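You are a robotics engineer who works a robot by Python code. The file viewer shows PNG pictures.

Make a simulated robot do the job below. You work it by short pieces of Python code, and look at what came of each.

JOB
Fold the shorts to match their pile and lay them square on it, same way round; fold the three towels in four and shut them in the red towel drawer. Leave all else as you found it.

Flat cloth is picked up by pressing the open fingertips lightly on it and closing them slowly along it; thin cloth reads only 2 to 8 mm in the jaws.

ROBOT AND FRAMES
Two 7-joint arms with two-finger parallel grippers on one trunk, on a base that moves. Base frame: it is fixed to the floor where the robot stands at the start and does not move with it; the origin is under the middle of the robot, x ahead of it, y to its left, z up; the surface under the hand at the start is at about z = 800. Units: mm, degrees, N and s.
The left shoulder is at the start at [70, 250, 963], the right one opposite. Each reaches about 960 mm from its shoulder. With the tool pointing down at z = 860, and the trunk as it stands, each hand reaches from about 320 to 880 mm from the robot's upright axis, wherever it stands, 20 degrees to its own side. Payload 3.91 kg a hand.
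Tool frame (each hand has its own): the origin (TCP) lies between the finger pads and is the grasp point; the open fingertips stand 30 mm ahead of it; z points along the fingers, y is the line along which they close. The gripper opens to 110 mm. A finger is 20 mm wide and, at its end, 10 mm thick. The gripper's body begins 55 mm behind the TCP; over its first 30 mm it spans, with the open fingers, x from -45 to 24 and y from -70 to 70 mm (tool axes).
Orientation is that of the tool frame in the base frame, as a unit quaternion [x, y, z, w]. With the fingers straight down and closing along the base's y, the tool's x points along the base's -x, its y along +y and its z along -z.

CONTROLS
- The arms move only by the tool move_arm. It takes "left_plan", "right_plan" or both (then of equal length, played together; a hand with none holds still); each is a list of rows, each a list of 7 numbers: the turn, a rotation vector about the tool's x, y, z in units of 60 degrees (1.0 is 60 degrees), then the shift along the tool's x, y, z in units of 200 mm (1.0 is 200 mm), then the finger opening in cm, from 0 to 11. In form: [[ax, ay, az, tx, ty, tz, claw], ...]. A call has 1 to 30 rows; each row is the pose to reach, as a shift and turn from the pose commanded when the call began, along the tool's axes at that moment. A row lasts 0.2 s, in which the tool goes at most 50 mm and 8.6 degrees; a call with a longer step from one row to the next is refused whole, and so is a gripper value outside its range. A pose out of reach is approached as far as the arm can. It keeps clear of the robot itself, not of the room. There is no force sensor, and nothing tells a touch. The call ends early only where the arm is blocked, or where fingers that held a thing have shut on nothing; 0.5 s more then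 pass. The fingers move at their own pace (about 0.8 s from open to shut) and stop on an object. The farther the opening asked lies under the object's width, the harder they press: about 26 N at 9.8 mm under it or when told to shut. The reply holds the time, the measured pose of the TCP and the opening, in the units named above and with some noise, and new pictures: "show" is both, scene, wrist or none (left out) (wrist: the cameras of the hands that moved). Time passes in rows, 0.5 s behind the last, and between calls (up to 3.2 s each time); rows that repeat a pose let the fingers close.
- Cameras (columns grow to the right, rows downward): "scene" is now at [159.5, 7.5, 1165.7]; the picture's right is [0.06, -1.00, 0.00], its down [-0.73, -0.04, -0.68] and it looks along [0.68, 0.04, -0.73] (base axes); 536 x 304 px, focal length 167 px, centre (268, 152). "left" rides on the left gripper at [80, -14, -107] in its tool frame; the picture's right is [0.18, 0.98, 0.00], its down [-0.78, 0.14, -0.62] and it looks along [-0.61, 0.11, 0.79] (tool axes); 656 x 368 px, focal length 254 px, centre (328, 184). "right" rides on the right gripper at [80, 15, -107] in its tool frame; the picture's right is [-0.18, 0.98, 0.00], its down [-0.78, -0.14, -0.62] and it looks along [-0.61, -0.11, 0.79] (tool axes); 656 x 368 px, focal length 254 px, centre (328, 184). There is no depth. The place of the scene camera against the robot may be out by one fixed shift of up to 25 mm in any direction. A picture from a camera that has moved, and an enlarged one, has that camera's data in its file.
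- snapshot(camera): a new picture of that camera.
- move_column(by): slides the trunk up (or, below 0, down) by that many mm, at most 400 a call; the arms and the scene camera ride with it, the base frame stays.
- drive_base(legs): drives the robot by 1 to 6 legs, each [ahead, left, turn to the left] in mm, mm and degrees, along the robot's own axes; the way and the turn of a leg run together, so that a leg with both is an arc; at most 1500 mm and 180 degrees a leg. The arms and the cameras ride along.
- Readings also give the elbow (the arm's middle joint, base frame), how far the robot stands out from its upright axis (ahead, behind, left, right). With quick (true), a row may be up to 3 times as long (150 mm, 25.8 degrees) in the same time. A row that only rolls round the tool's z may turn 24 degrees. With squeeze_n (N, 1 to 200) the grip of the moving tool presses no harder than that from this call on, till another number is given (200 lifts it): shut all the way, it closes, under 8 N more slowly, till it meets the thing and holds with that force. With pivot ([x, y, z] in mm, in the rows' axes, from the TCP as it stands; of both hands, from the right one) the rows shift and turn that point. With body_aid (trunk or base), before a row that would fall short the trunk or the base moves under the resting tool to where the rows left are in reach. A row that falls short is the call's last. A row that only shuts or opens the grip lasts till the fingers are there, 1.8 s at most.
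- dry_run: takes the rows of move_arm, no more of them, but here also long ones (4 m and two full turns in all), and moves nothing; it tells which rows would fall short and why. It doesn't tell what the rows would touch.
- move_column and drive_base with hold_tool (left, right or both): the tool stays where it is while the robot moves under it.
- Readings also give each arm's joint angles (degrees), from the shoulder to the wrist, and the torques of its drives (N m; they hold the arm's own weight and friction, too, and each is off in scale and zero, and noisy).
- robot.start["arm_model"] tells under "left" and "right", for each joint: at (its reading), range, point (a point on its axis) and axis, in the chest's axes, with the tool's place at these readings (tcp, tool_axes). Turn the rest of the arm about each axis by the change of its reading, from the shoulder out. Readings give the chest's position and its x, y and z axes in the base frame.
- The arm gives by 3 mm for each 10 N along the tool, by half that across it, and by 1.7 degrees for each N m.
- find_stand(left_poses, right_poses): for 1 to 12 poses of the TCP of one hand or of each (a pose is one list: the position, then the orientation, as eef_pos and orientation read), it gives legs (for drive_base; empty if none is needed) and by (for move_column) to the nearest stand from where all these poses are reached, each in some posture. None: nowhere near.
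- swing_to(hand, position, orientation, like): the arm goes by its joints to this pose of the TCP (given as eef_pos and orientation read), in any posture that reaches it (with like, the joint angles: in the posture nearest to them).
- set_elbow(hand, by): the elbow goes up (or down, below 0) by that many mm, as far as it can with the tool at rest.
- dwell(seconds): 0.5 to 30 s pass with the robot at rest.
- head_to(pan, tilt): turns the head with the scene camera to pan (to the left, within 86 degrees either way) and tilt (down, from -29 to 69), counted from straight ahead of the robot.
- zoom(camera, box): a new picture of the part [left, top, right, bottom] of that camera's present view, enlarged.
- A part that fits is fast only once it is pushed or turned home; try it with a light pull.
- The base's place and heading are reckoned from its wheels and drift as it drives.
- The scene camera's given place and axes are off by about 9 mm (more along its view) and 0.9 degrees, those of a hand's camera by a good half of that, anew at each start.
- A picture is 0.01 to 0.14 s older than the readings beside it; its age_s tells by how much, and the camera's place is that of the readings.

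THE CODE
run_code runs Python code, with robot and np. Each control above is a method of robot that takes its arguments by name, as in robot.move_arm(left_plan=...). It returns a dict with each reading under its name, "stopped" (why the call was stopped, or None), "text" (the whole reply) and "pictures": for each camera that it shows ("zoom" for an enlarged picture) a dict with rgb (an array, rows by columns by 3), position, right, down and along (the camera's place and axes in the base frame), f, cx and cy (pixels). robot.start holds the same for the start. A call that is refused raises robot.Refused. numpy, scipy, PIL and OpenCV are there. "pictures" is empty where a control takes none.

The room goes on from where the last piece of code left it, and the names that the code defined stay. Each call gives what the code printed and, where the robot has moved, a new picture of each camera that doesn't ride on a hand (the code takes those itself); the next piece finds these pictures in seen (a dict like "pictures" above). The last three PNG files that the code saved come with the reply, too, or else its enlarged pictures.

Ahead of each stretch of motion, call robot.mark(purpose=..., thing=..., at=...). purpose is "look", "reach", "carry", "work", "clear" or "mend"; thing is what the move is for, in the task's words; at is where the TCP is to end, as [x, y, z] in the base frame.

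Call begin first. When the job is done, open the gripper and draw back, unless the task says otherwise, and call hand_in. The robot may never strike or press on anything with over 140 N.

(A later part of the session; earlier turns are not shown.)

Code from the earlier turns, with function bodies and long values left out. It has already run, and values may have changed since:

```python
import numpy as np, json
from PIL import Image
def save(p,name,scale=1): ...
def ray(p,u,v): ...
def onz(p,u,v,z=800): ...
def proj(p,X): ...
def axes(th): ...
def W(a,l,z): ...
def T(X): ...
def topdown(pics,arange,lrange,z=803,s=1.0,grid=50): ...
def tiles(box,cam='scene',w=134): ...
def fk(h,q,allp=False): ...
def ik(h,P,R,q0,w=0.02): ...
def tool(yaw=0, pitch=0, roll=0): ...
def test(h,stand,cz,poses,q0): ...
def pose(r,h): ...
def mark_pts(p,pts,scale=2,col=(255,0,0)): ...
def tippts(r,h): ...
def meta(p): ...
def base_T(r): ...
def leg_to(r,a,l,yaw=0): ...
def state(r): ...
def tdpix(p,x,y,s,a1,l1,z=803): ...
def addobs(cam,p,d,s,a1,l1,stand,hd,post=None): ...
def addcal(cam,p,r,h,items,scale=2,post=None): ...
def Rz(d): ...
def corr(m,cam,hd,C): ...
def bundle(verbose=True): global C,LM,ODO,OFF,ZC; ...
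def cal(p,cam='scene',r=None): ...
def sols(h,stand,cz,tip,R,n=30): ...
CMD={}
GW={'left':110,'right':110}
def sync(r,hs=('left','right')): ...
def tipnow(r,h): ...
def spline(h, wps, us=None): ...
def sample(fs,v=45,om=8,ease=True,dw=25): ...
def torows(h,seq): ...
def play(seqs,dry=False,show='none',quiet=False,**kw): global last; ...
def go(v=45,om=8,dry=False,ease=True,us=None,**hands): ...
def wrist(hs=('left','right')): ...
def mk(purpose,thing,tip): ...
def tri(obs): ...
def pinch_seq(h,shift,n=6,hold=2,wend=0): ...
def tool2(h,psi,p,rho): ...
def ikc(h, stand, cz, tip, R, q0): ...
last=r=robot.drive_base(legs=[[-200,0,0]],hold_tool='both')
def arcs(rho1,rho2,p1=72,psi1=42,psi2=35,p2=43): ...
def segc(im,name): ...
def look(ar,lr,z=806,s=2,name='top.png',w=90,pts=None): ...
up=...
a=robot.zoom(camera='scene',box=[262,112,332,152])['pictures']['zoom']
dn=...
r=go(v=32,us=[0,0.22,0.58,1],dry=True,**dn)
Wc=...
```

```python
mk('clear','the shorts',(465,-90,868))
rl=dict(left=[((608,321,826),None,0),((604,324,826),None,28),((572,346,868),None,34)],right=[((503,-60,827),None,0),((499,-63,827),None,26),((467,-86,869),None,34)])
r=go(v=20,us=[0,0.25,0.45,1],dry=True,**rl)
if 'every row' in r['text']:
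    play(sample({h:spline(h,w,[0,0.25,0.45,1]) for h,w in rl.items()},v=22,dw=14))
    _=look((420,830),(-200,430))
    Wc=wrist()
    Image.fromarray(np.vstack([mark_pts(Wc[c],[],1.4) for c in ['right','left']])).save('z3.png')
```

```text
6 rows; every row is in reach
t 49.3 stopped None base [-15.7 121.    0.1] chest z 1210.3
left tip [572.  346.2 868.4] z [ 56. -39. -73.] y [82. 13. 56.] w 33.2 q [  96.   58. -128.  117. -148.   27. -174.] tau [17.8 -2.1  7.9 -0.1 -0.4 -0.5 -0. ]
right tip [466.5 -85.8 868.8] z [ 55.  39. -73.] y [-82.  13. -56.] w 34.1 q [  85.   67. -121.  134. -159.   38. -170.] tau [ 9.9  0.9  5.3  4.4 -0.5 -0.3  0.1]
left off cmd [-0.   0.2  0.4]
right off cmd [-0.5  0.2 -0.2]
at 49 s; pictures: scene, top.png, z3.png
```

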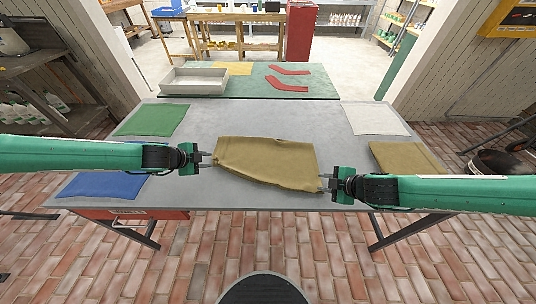

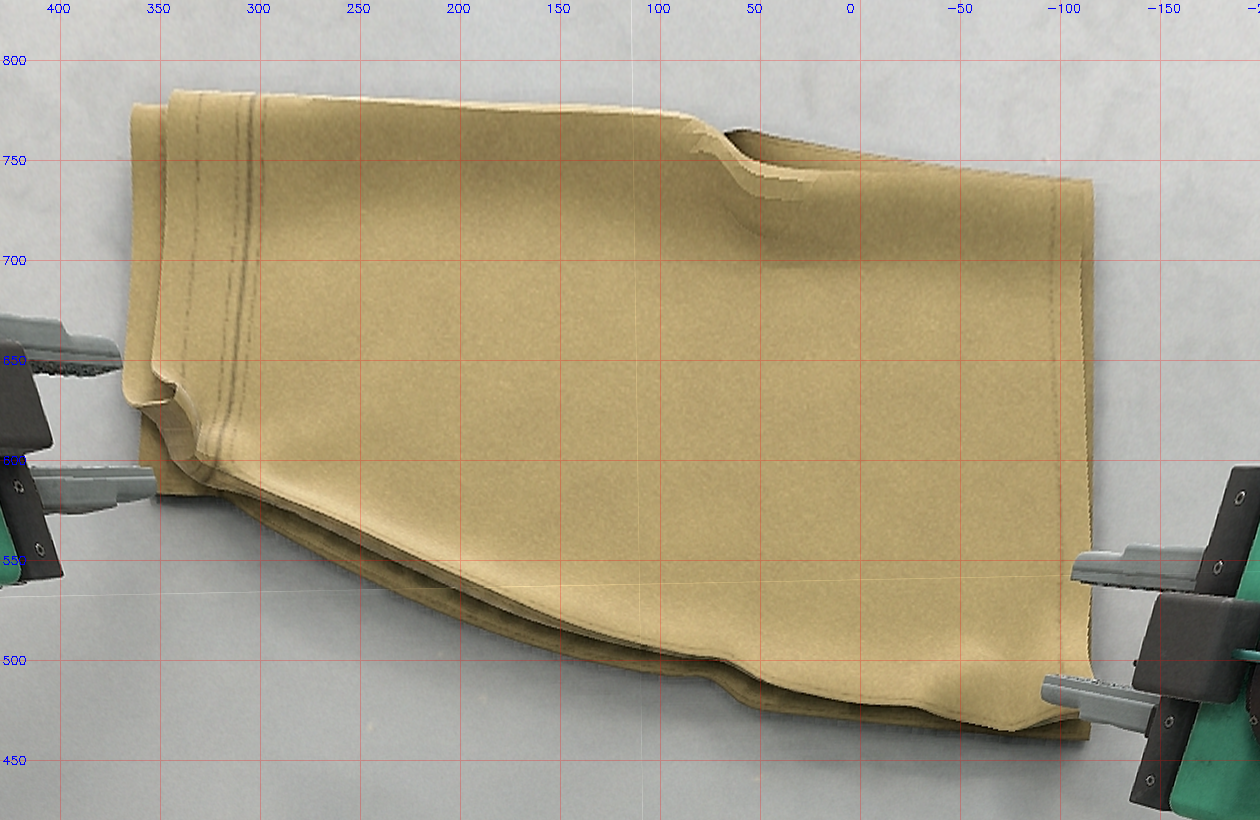

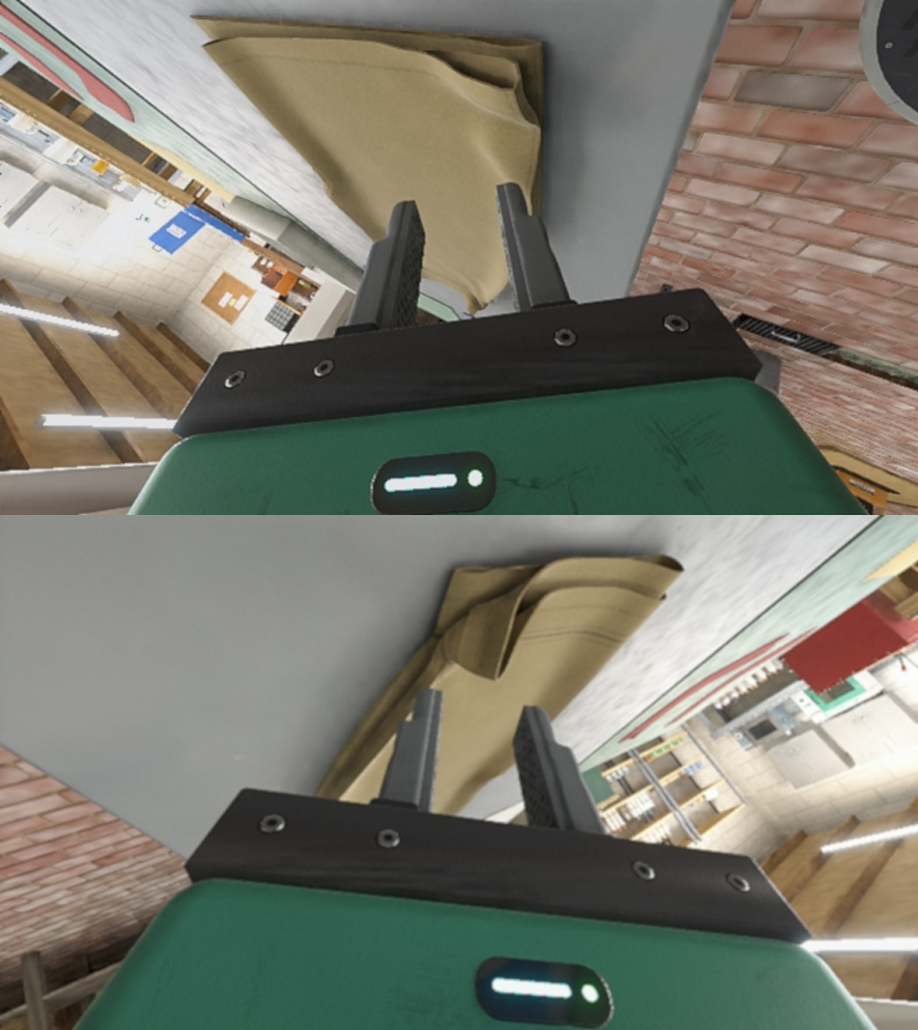

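```python
p=cal(seen['scene'])
a=robot.zoom(camera='scene',box=[330,195,490,286])['pictures']['zoom']; b=robot.zoom(camera='scene',box=[40,190,200,281])['pictures']['zoom']
Image.fromarray(np.vstack([mark_pts(a,[],2),mark_pts(b,[],2)])).save('z1.png'); ZA,ZB=cal(a),cal(b)
def emu(stand,paths,cz=None,n=28):
    # dry run of paths as they would be from another stand
    b=base_T(last); d=np.array([b[0]-stand[0],b[1]-stand[1],0 if cz is None else last['chest position'][2]-cz])
    fs={h:spline(h,[(np.array(t)+d,R,w) for t,R,w in wp],np.linspace(0,1,len(wp)+1)) for h,wp in paths.items()}
    k=len(next(iter(paths.values()))); m=max(1,30//k)
    seqs={h:[f(u) for u in np.linspace(0,1,k*m+1)[1:]] for h,f in fs.items()}
    r=robot.dry_run(**{h+'_plan':torows(h,s) for h,s in seqs.items()}); print(stand,'rows per waypoint',m,':',r['text'][:700]); return r
for near,far in (('left','right'),('right','left')):
  for st in [(100,-375),(150,-375)]:
    print('near',near)
    emu(st,{near:[((520,-375+(150 if near=='left' else -150),950),tool(0,5),60),((478,-100,800),tool(0,0),60),((455,-570,830),tool(0,0),0),((570,-135,800),tool(0,20),60),((570,-385,1040),tool(0,20),0),((570,-620,840),tool(0,20),0)],
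        far:[((720,-375+(150 if far=='left' else -150),950),tool(0,15),60),((728,-100,800),tool(0,20),60),((705,-570,830),tool(0,20),0),((735,-135,800),tool(0,15),60),((735,-385,1040),tool(0,15),0),((735,-620,840),tool(0,15),0)]})
```

```text
near left
(100, -375) rows per waypoint 5 : right hand would fall short: row 10 (row 10: joint 2 at its end (1 is at the shoulder); short by 18.0 mm and 0.0 degrees; another posture of the arm reaches the last pose; with body_aid the robot looks for a place from which the rows are in reach)
near left
(150, -375) rows per waypoint 5 : every row is in reach
near right
(100, -375) rows per waypoint 5 : every row is in reach
near right
(150, -375) rows per waypoint 5 : right hand would fall short: row 2, 3, 4 (row 2: joint 4 at its end (1 is at the shoulder); short by 14.0 mm and 6.0 degrees; another posture of the arm reaches the last pose; with body_aid the robot looks for a place from which the rows are in reach)
at 49 s; pictures: scene, z1.png
```

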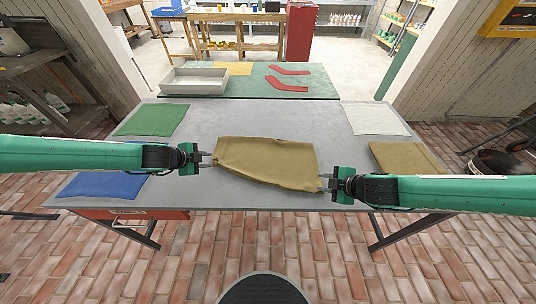

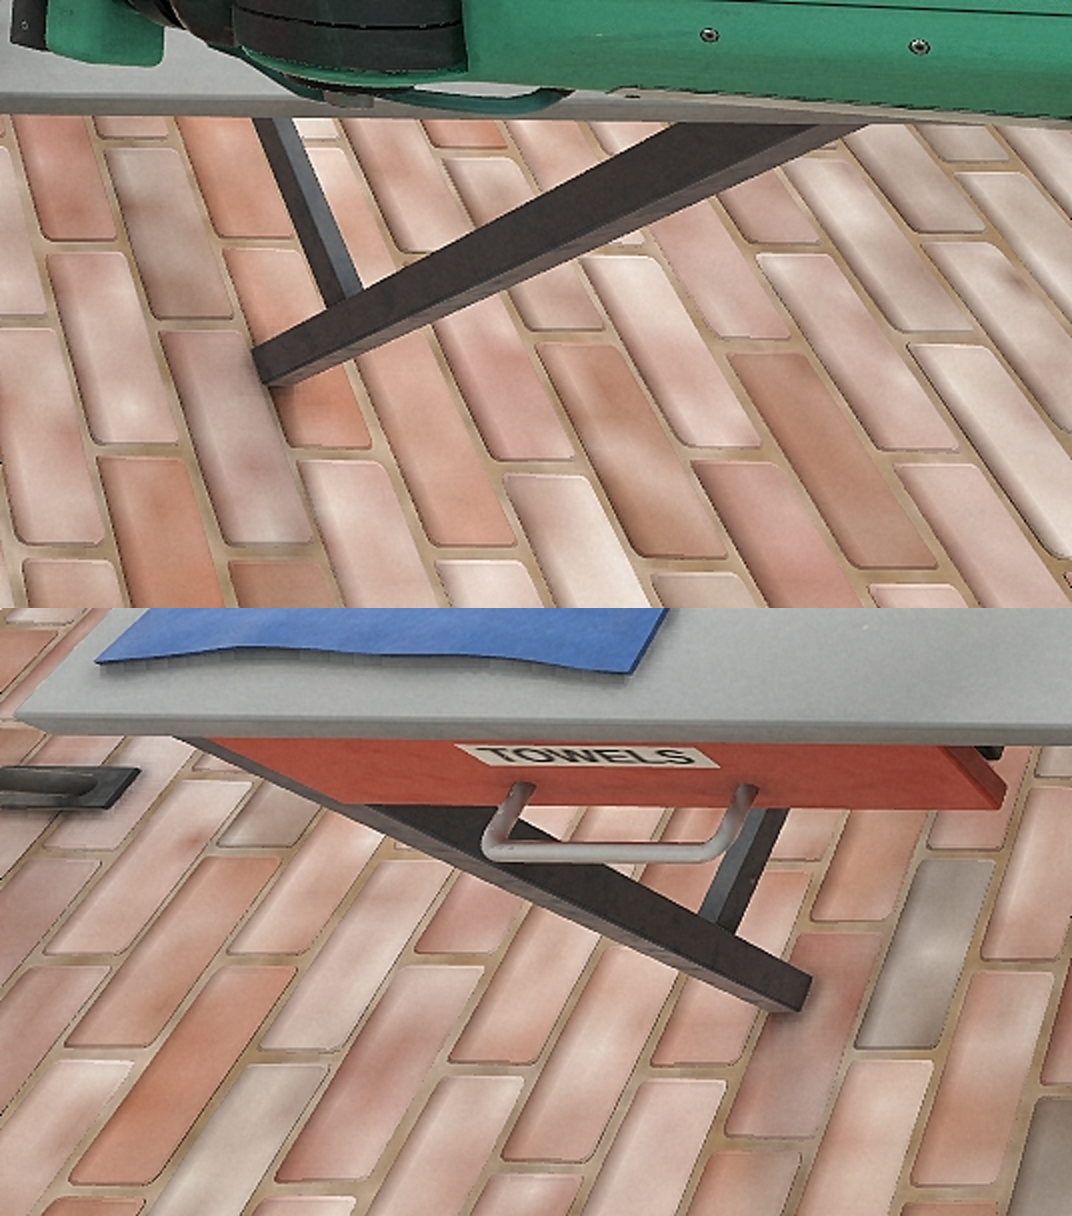

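```python
print('leg feet',T(onz(ZA,268/2,388/2,0)),T(onz(ZA,252/2,347/2,0)),T(onz(ZB,800/2,(1011-608)/2,0)),T(onz(ZB,811/2,(977-608)/2,0)))
stand=(105,-375); b=base_T(last); d=np.array([b[0]-stand[0],b[1]-stand[1],0])
pl=dict(left=[((585,385,905),tool2('left',20,28,30),50),(np.array([724,-92,890])+d,tool(0,10,3),64)],right=[((440,20,920),tool2('right',22,25,32),50),(np.array([484,-92,890])+d,tool(0,0,3),64)])
r=go(dry=True,us=[0,0.4,1],**pl)
if 'every row' in r['text']:
    mk('reach','the shorts',(484,-89,798))
    go(us=[0,0.4,1],**pl)
    last=r=robot.drive_base(legs=[leg_to(last,*stand,0)]); state(r); sync(r)
    V=look((380,830),(-720,430),s=1.2)
    Wc=wrist()
    Image.fromarray(np.vstack([mark_pts(Wc[c],[],1.4) for c in ['right','left']])).save('z3.png')
```

```text
leg feet [ 414.6 -655.6    0. ] [ 454.7 -653.4    0. ] [411.6 886.4   0. ] [444.8 888.9   0. ]
16 rows; every row is in reach
t 53.8 stopped None base [-15.7 121.    0.1] chest z 1209.5
left tip [603.2 404.4 890.8] z [ 17.   5. -98.] y [ -1. 100.   5.] w 63.4 q [ 103.   45. -123.  102.  -96.   62. -122.] tau [22.5 -3.2  8.6 -2.3 -0.2 -0.1 -0. ]
right tip [362.4 404.4 890.2] z [  -0.    5. -100.] y [  0. 100.   5.] w 64.7 q [  76.  -19.  -93.   82. -104.   87.  -79.] tau [14.7 -3.1  6.5  3.4  0.1 -0.2  0.1]
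left off cmd [-0.1  0.4  0.8]
right off cmd [-0.8  0.4  0.2]
t 57.1 stopped None base [  97.4 -370.4   -0.6] chest z 1209.4
left tip [721.2 -93.4 890.8] z [ 17.   5. -98.] y [  1. 100.   5.] w 63.4 q [ 103.   45. -123.  102.  -96.   62. -122.] tau [22.1 -1.9  8.6 -2.6 -0.2 -0.2 -0.1]
right tip [480.9 -90.8 889.9] z [  -0.    5. -100.] y [  1. 100.   5.] w 64.7 q [  76.  -19.  -93.   82. -104.   87.  -79.] tau [14.8 -3.9  6.5  3.1  0.1 -0.2  0. ]
at 57 s; pictures: scene, top.png, z3.png
```

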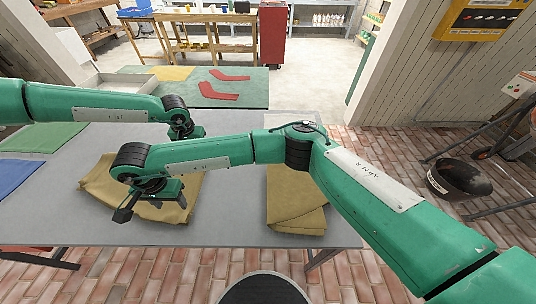

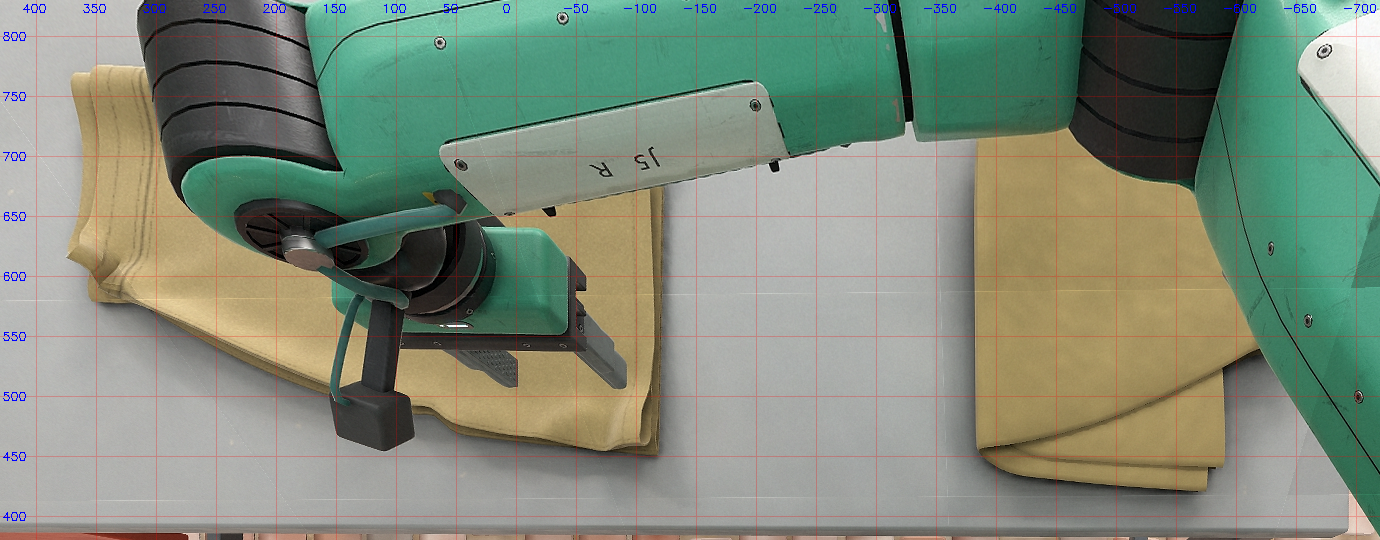

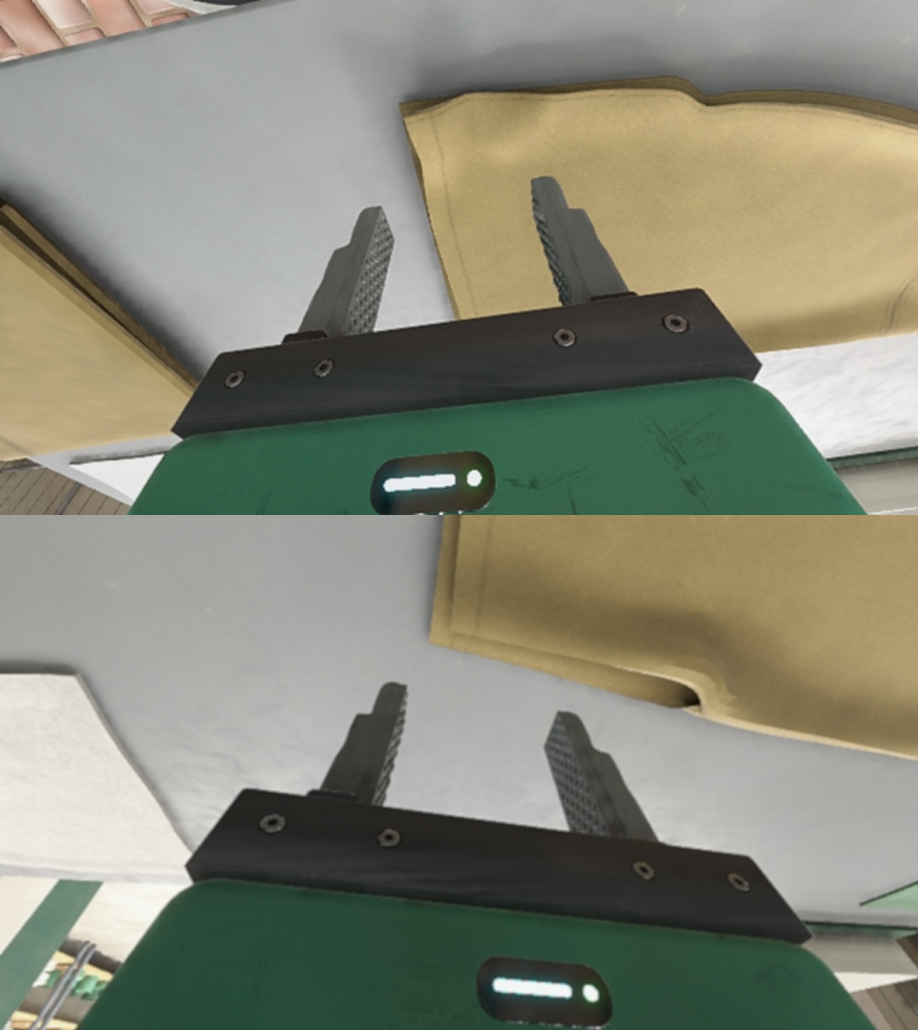

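```python
def wp(c,u,v,z,s=1.4): return T(onz(Wc[c],u/s,v/s,z))
print('R',wp('right',400,103,802),wp('right',406,117,812),wp('right',452,310,802),wp('right',4,200,822))
print('L',wp('left',430,126,802),wp('left',450,119,807),wp('left',444,5,802),wp('left',76,158,801))
pl=dict(left=[((718,-88,800),tool(0,10,3),64),((718,-62,800),None,0),((716,-110,865),None,0),((694,-500,875),tool(0,18,0),0),((694,-545,825),tool(0,18,0),0)],right=[((480,-91,797),tool(0,0,3),64),((480,-65,797),None,0),((478,-113,865),None,0),((456,-503,875),tool(0,0,0),0),((456,-548,823),None,0)])
r=emu(base_T(last)[:2],pl)
```

```text
R [ 451.7 -116.2  802. ] [ 457.7 -113.6  812. ] [ 633.3 -120.8  802. ] [ 453.2 -362.5  822. ]
L [ 736.5 -118.7  802. ] [ 727.2 -107.3  807. ] [ 671.9 -119.4  802. ] [ 802.5 -352.4  801. ]
[  97.4 -370.4] rows per waypoint 6 : right hand would fall short: row 11, 12, 13 (row 11: the arm would meet the robot's body; short by 7.0 mm and 0.0 degrees; another posture of the arm reaches the last pose; with body_aid the robot looks for a place from which the rows are in reach)
at 57 s; pictures: scene
```

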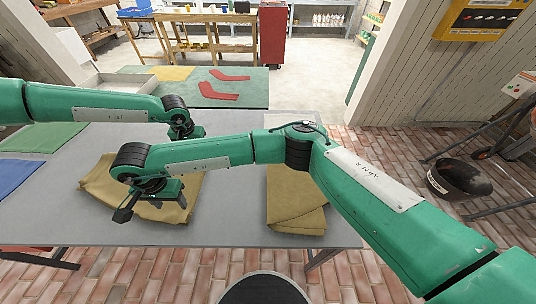

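```python
mk('reach','the shorts',(474,-90,797))
pl=dict(left=[((712,-91,830),tool(0,10,3),64),((712,-91,798.5),tool(0,10,3),64)],right=[((474,-90,830),tool(0,0,3.5),64),((474,-90,797),tool(0,0,3.5),64)])
r=go(dry=True,**pl)
if 'every row' in r['text']:
    go(v=28,**pl)
    a=robot.zoom(camera='right',box=[210,70,440,199])['pictures']['zoom']; b=robot.zoom(camera='left',box=[220,70,450,199])['pictures']['zoom']
    Image.fromarray(np.vstack([mark_pts(a,[],1.4),mark_pts(b,[],1.4)])).save('z3.png')
```

```text
4 rows; every row is in reach
t 58.9 stopped None base [  97.4 -370.4   -0.6] chest z 1209.4
left tip [712.2 -90.8 802.1] z [ 17.   6. -98.] y [ -1. 100.   6.] w 63.1 q [  92.   44. -122.   98. -105.   57. -118.] tau [18.3 -2.   5.8 -0.9  0.1 -0.6 -0. ]
right tip [473.4 -89.9 800.9] z [   0.    6. -100.] y [ -0. 100.   6.] w 64.5 q [  69.  -20. -100.   77. -109.   80.  -81.] tau [11.2 -3.6  3.3  3.   0.4 -0.3  0.1]
left off cmd [0.2 0.2 3.6]
right off cmd [-0.6  0.1  3.9]
at 59 s; pictures: scene, z3.png
```

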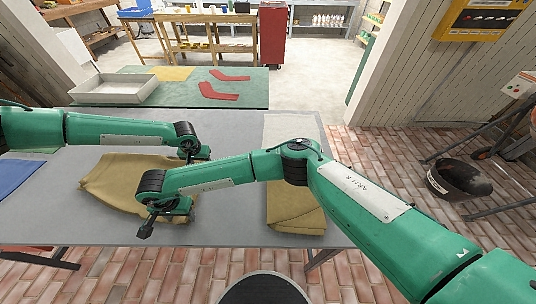

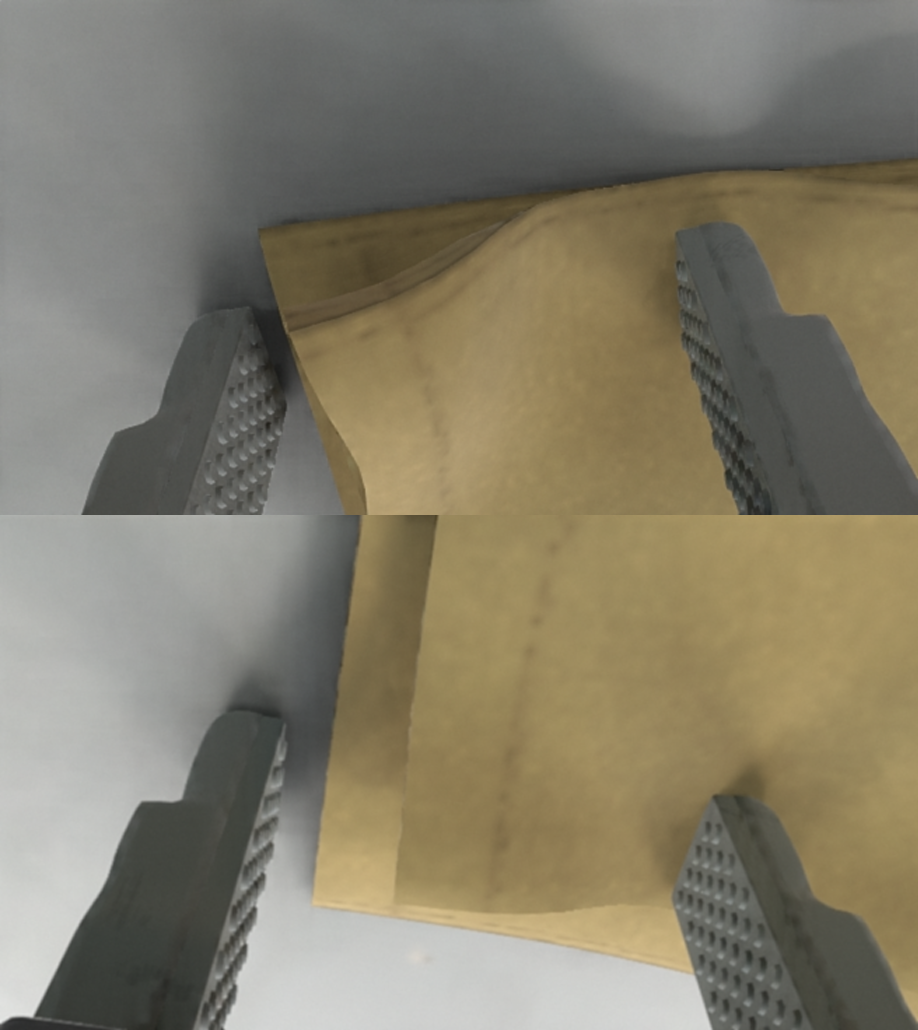

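```python
def pinch2(h,shift,Rf,z,n=6,hold=1):
    t,R=CMD[h]; w0=GW[h]; shift=np.array(shift,float); t=np.array([t[0],t[1],z]); s=[(t,Rf(0),w0)]
    for i in range(1,n+1):
        u=i/n; s.append((t+shift*u,Rf(u),w0*(1-u)))
    return s+[s[-1]]*hold
sq={'left':pinch2('left',(0,23,0),lambda u:tool(0,10,1+3.5*u**2),798),'right':pinch2('right',(0,21,0),lambda u:tool(0,0,1.2+4*u**2),796.5)}
r=play(sq,dry=True)
if 'every row' in r['text']:
    mk('work','the shorts',(474,-69,797))
    play(sq)
    a=robot.zoom(camera='right',box=[210,50,440,179])['pictures']['zoom']; b=robot.zoom(camera='left',box=[220,60,450,189])['pictures']['zoom']
    Image.fromarray(np.vstack([mark_pts(a,[],1.4),mark_pts(b,[],1.4)])).save('z3.png')
```

```text
8 rows; every row is in reach
t 60.8 stopped None base [  97.4 -370.4   -0.6] chest z 1209.4
left tip [711.4 -69.8 803.2] z [ 17.   8. -98.] y [ -1. 100.   8.] w 10.1 q [  92.   46. -122.   98. -106.   57. -120.] tau [16.2  0.5  4.2 -2.4 -0.3  0.1  0. ]
right tip [474.7 -69.7 801.4] z [   0.    9. -100.] y [  1. 100.   9.] w 6.8 q [  68.  -22. -100.   74. -110.   78.  -81.] tau [10.8 -4.9  3.4  2.6  0.4 -0.5  0.1]
left off cmd [-0.6 -1.8  5.2]
right off cmd [ 0.7 -0.7  4.9]
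at 61 s; pictures: scene, z3.png
```

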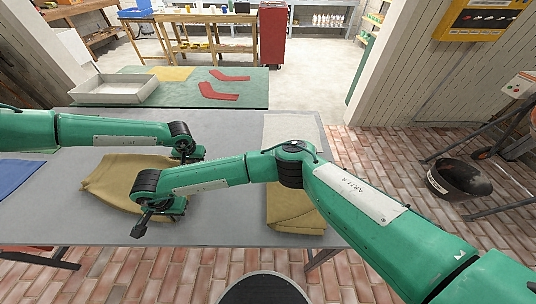

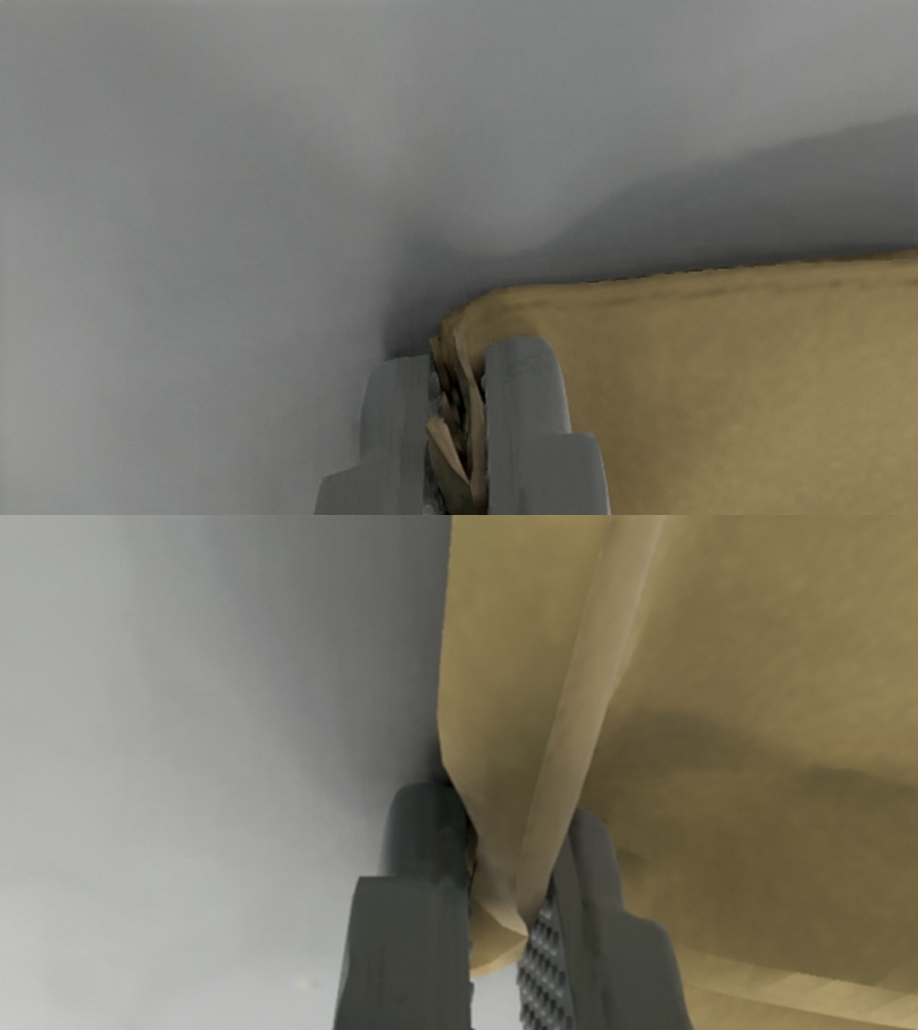

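```python
mk('carry','the shorts',(440,-541,823))
pl=dict(left=[((710,-76,830),tool(0,10,3),0),((696,-135,872),tool(0,11,0),0),((674,-260,880),tool(0,13,0),0)],right=[((472,-78,829),tool(0,0,4),0),((458,-137,871),tool(0,0,0),0),((436,-262,879),tool(0,0,0),0)])
r=go(dry=True,**pl)
if 'every row' in r['text']:
    go(v=35,**pl)
    V=look((380,830),(-720,430),s=1.2)
    Wc=wrist()
    Image.fromarray(np.vstack([mark_pts(Wc[c],[],1.4) for c in ['right','left']])).save('z3.png')
```

```text
7 rows; every row is in reach
t 63.0 stopped None base [  97.4 -370.4   -0.6] chest z 1209.8
left tip [ 673.2 -258.9  880.4] z [ 22.   0. -97.] y [ -0. 100.   0.] w 9.5 q [  96.   31. -116.  108. -106.   65.  -97.] tau [23.  -1.4  9.4 -1.9 -0.3 -0.1  0. ]
right tip [ 435.7 -260.8  879.5] z [  -1.   -0. -100.] y [ -0. 100.  -0.] w 5.7 q [  76.    1.  -96.  113. -106.   90.  -68.] tau [14.7 -2.3  6.2  3.2  0.2 -0.1  0. ]
left off cmd [-0.8  1.1  0.4]
right off cmd [-0.3  1.2  0.5]
at 63 s; pictures: scene, top.png, z3.png
```

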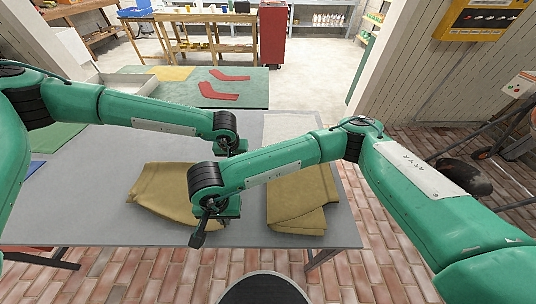

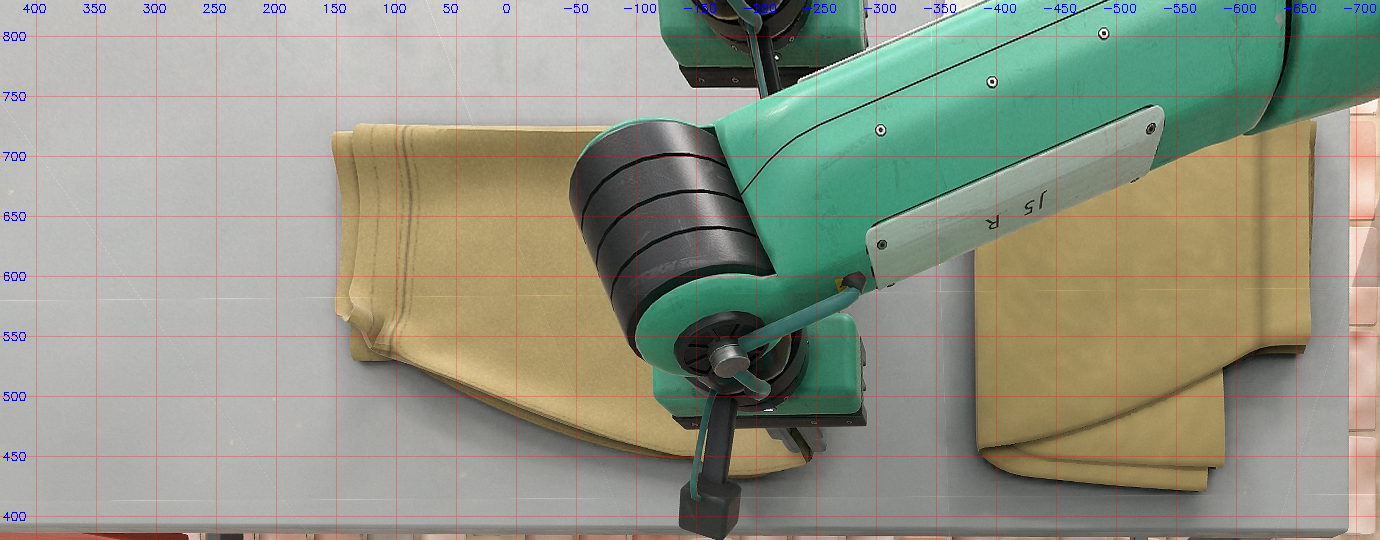

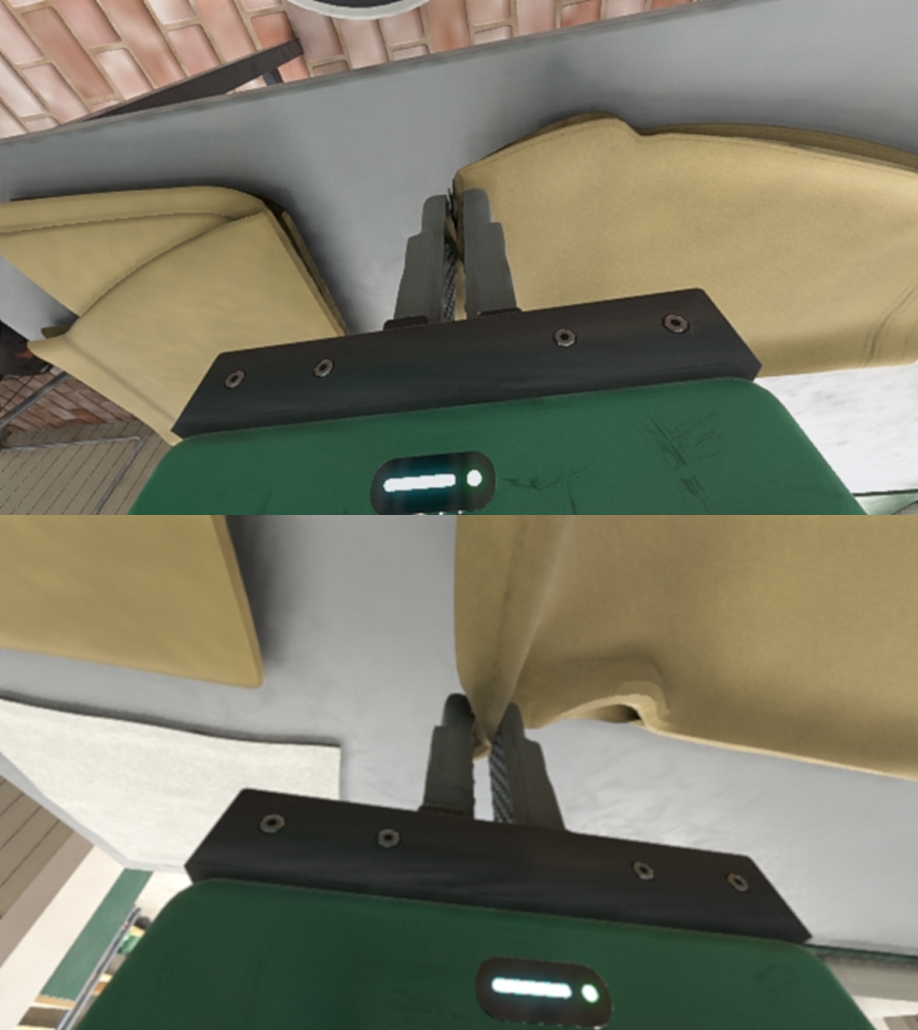

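```python
ps=V[0]
def sp(x,y,s=1.2,a1=830,l1=430,z=806): return (ps,*tdpix(ps,x,y,s,a1,l1,z))
print('NL',tri([sp(979,447),(Wc['right'],265/1.4,211/1.4)]))
print('WN',tri([sp(1310,344),(Wc['right'],28/1.4,343/1.4)]))
print('FR',tri([sp(1314,122),(Wc['right'],178/1.4,444/1.4)]))
for z in (815,820,825): print(z,'FL',wp('left',260,171,z),wp('left',5,135,z),'FR',T(onz(*sp(1314,122),z)),'hem',T(onz(*sp(1224,466),z)),T(onz(*sp(1206,490),z)))
print('ours far edge',wp('left',670,215,810),wp('left',915,262,810),'near',wp('right',615,114,815),wp('right',915,160,805))
```

```text
NL (array([ 449.2, -386.1,  824.5]), [array([0.1, 0.7]), array([1.3, 2.3])])
WN (array([ 535.2, -654.9,  820.6]), [array([0.1, 0.3]), array([0.8, 0.7])])
FR (array([ 725.7, -658. ,  816.4]), [array([-0.7, -1. ]), array([-2.5, -2.1])])
815 FL [ 737.4 -394.4  815. ] [ 745.7 -550.5  815. ] FR [ 721.3 -660.7  815. ] hem [ 439.  -586.8  815. ] [ 419.3 -572.1  815. ]
820 FL [ 732.9 -391.3  820. ] [ 741.  -543.2  820. ] FR [ 717.3 -658.3  820. ] hem [ 437.4 -585.   820. ] [ 417.9 -570.4  820. ]
825 FL [ 728.4 -388.3  825. ] [ 736.2 -535.9  825. ] FR [ 713.4 -655.9  825. ] hem [ 435.9 -583.3  825. ] [ 416.6 -568.8  825. ]
ours far edge [ 714.4 -116.   810. ] [714.8  85.9 810. ] near [ 428.3 -171.3  815. ] [494.4  23.3 805. ]
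at 63 s; pictures: none, as the robot has not moved
```

```python
mk('carry','the shorts',(449,-538,828))
pl=dict(left=[((684,-400,878),tool(0,15,0),0),((687,-480,852),tool(0,17,0),0),((687,-538,830),tool(0,18,0),0)],right=[((446,-401,877),None,0),((449,-481,851),None,0),((449,-539,828),None,0)])
r=go(dry=True,**pl)
if 'every row' in r['text']:
    go(v=35,**pl)
    V=look((380,830),(-720,0),z=826,s=1.8)
    Wc=wrist()
    Image.fromarray(np.vstack([mark_pts(Wc[c],[],1.4) for c in ['right','left']])).save('z3.png')
```

```text
8 rows; every row is in reach
t 65.5 stopped None base [  97.4 -370.1   -0.6] chest z 1209.9
left tip [ 687.1 -534.8  838. ] z [ 31.   1. -95.] y [ -1. 100.   1.] w 10.1 q [  87.   -8. -112.   75. -107.   69.  -88.] tau [16.  -4.9  5.6 -1.1  0.2 -2.7  0.2]
right tip [ 447.6 -535.7  834.2] z [  -0.    1. -100.] y [ -1. 100.   1.] w 6.2 q [  74.   48. -104.  136. -117.   79.  -89.] tau [8.6 5.  0.9 0.9 0.2 1.1 0. ]
left off cmd [0.1 3.2 8. ]
right off cmd [-1.4  3.3  6.2]
at 67 s; pictures: scene, top.png, z3.png
```

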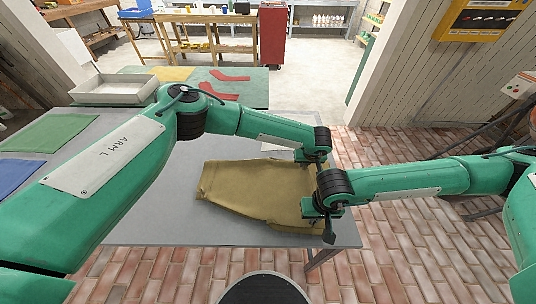

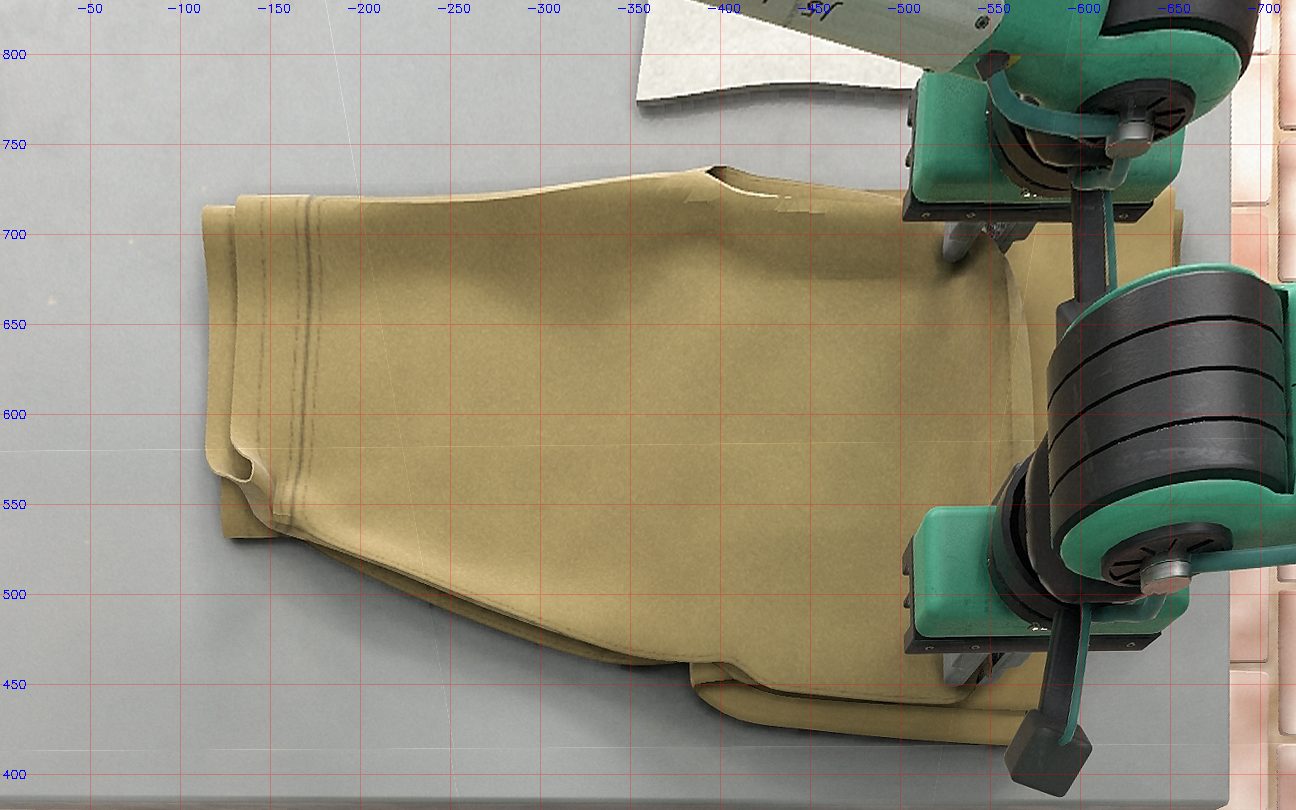

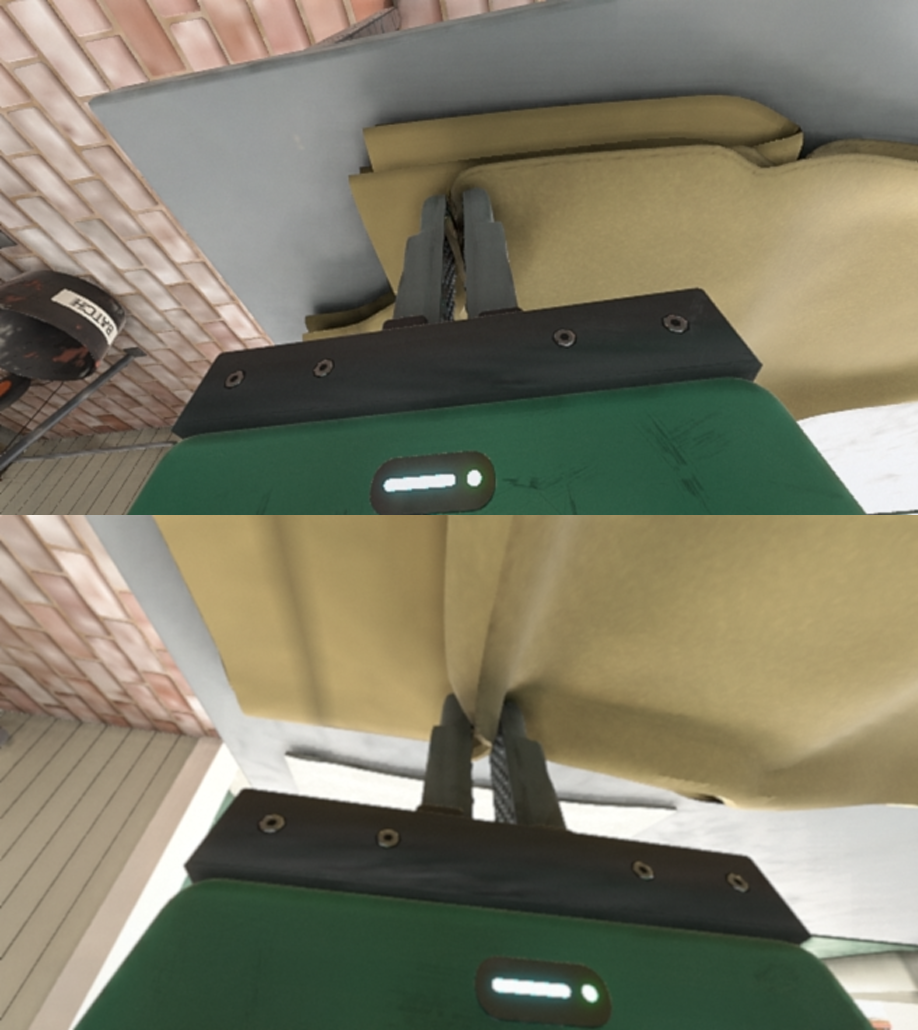

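```python
mk('clear','the shorts',(449,-570,880))
pl=dict(left=[((687,-545,841),None,0),((687,-567,842),None,54),((687,-570,885),None,60)],right=[((449,-546,837),None,0),((449,-568,838),None,54),((449,-571,882),None,60)])
play(sample({h:spline(h,w,[0,0.15,0.65,1]) for h,w in pl.items()},v=30,dw=15),quiet=True)
mk('reach','the shorts',(572,-140,800))
pl=dict(left=[((695,-480,915),tool(0,14,0),64),((710,-140,890),tool(0,4,-1),68)],right=[((470,-480,912),tool(0,6,0),64),((568,-142,890),tool(0,24,-1),68)])
r=go(dry=True,**pl)
if 'every row' in r['text']:
    go(**pl)
    V=look((380,830),(-720,0),z=830,s=1.8)
    Wc=wrist()
    Image.fromarray(np.vstack([mark_pts(Wc[c],[],1.4) for c in ['right','left']])).save('z3.png')
```

```text
12 rows; every row is in reach
t 72.6 stopped None base [  97.4 -370.4   -0.6] chest z 1210.0
left tip [ 709.3 -137.4  889.5] z [   7.   -2. -100.] y [  0. 100.  -2.] w 68.4 q [  94.   44. -110.  100.  -93.   69. -124.] tau [22.7 -1.4  9.2 -1.7 -0.1 -0.1 -0. ]
right tip [ 568.6 -142.8  889.4] z [ 41.  -2. -91.] y [  1. 100.  -2.] w 67.3 q [  82.  -15. -101.   88. -121.   88.  -73.] tau [15.5 -1.7  6.7  2.  -0.4 -0.1  0.1]
left off cmd [-0.7  2.6 -0.5]
right off cmd [ 0.6 -0.8 -0.6]
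at 73 s; pictures: scene, top.png, z3.png
```

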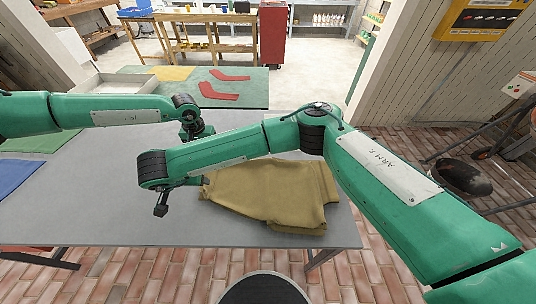

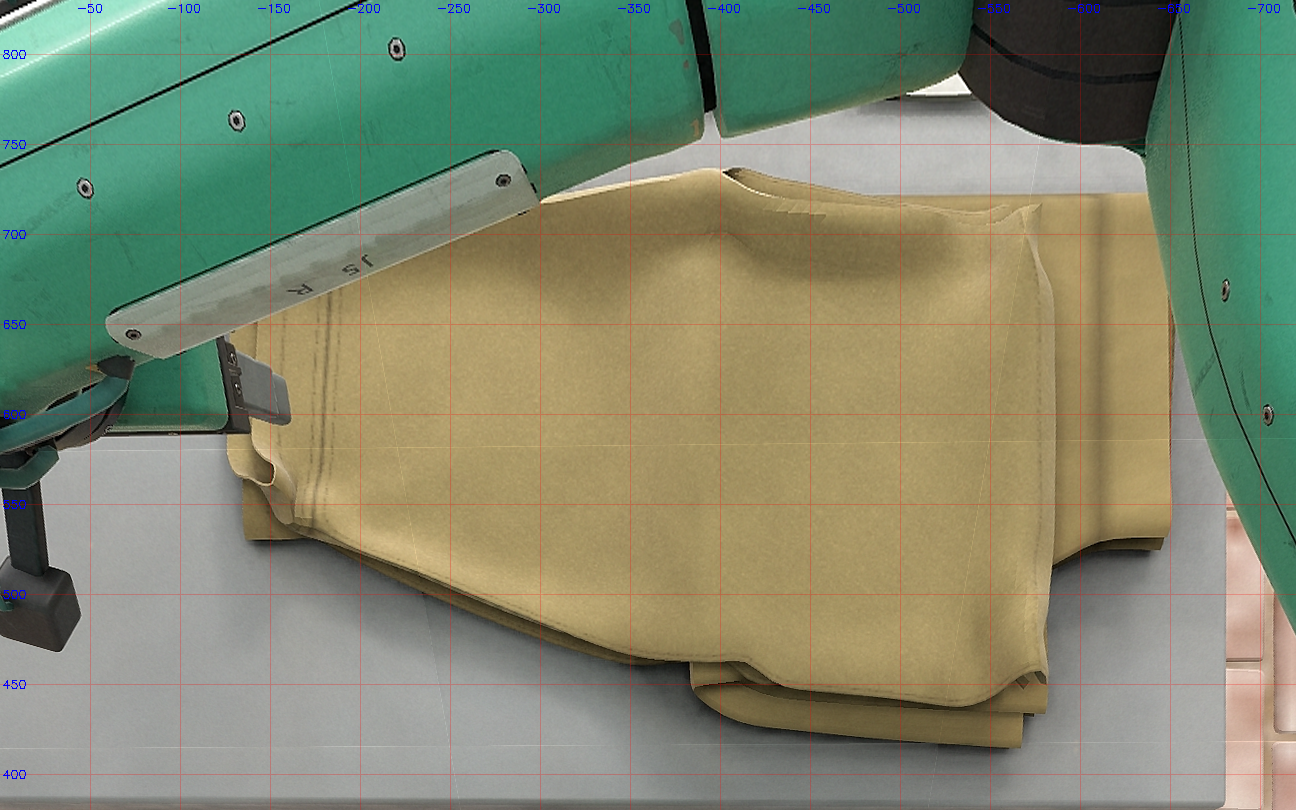

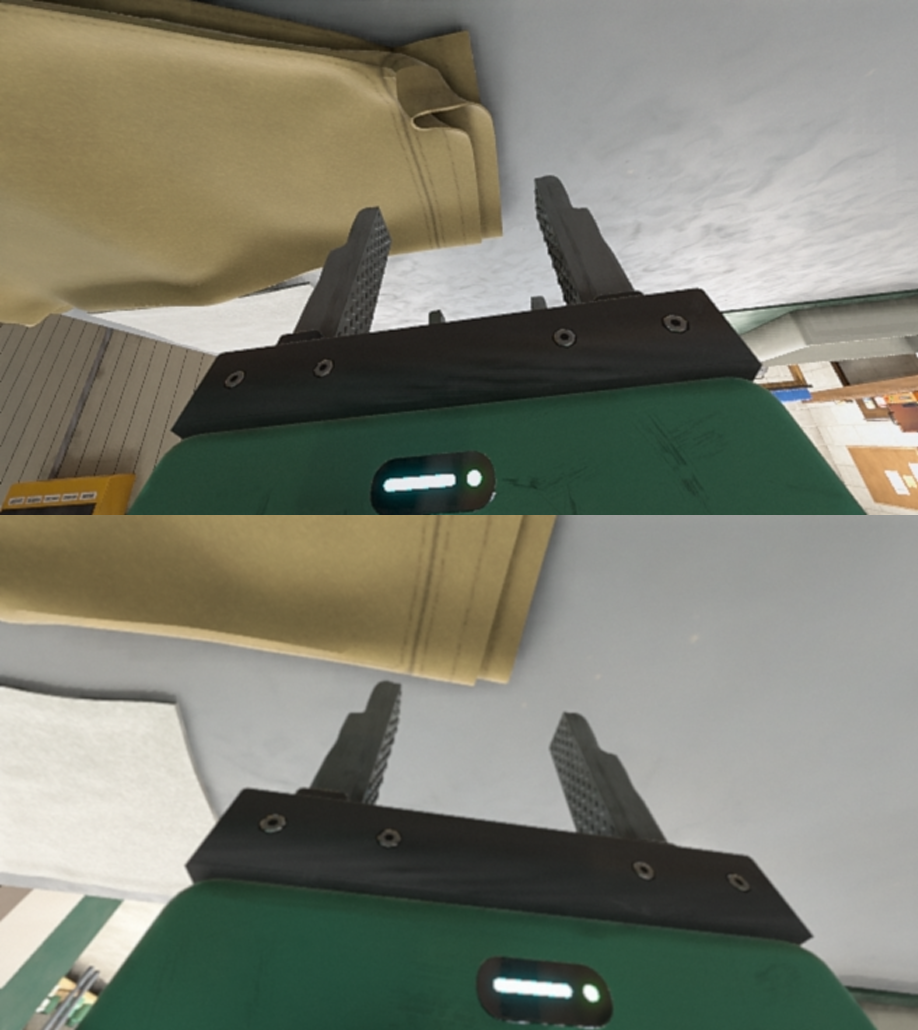

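```python
a=robot.zoom(camera='right',box=[250,10,400,110])['pictures']['zoom']; b=robot.zoom(camera='scene',box=[185,172,245,206])['pictures']['zoom']
ia=mark_pts(a,[],1.6); ib=mark_pts(b,[],2); w=max(ia.shape[1],ib.shape[1])
Image.fromarray(np.vstack([np.pad(i,((0,0),(0,w-i.shape[1]),(0,0))) for i in (ia,ib)])).save('z1.png')
ps=V[0]
print('tip',tri([sp(274,473,1.8,830,0,830),(Wc['right'],414/1.4,122/1.4)]))
print('low corner',tri([sp(245,539,1.8,830,0,830),(Wc['right'],469/1.4,31/1.4)]))
print('edge bend',tri([sp(227,455,1.8,830,0,830),(Wc['right'],493/1.4,118/1.4)]))
print('seam end',tri([sp(308,531,1.8,830,0,830),(Wc['right'],383/1.4,66/1.4)]))
print('far corner',wp('left',508,169,810),wp('left',473,170,814),wp('left',548,5,808),wp('right',500,236,810))
```

```text
tip (array([ 558. , -158.8,  843.8]), [array([0.2, 0.5]), array([1.4, 2.3])])
low corner (array([ 540.2, -127. ,  808.1]), [array([0. , 0.2]), array([0.3, 0.9])])
edge bend (array([ 584. , -120.7,  818.5]), [array([-0.1, -0.1]), array([-0.4, -0.5])])
seam end (array([ 537.9, -169. ,  824.1]), [array([ 0., -0.]), array([-0.1, -0.1])])
far corner [ 729.9 -115.   810. ] [ 733.3 -137.5  814. ] [ 641.7 -119.5  808. ] [ 732.6 -124.9  810. ]
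at 73 s; pictures: z1.png
```

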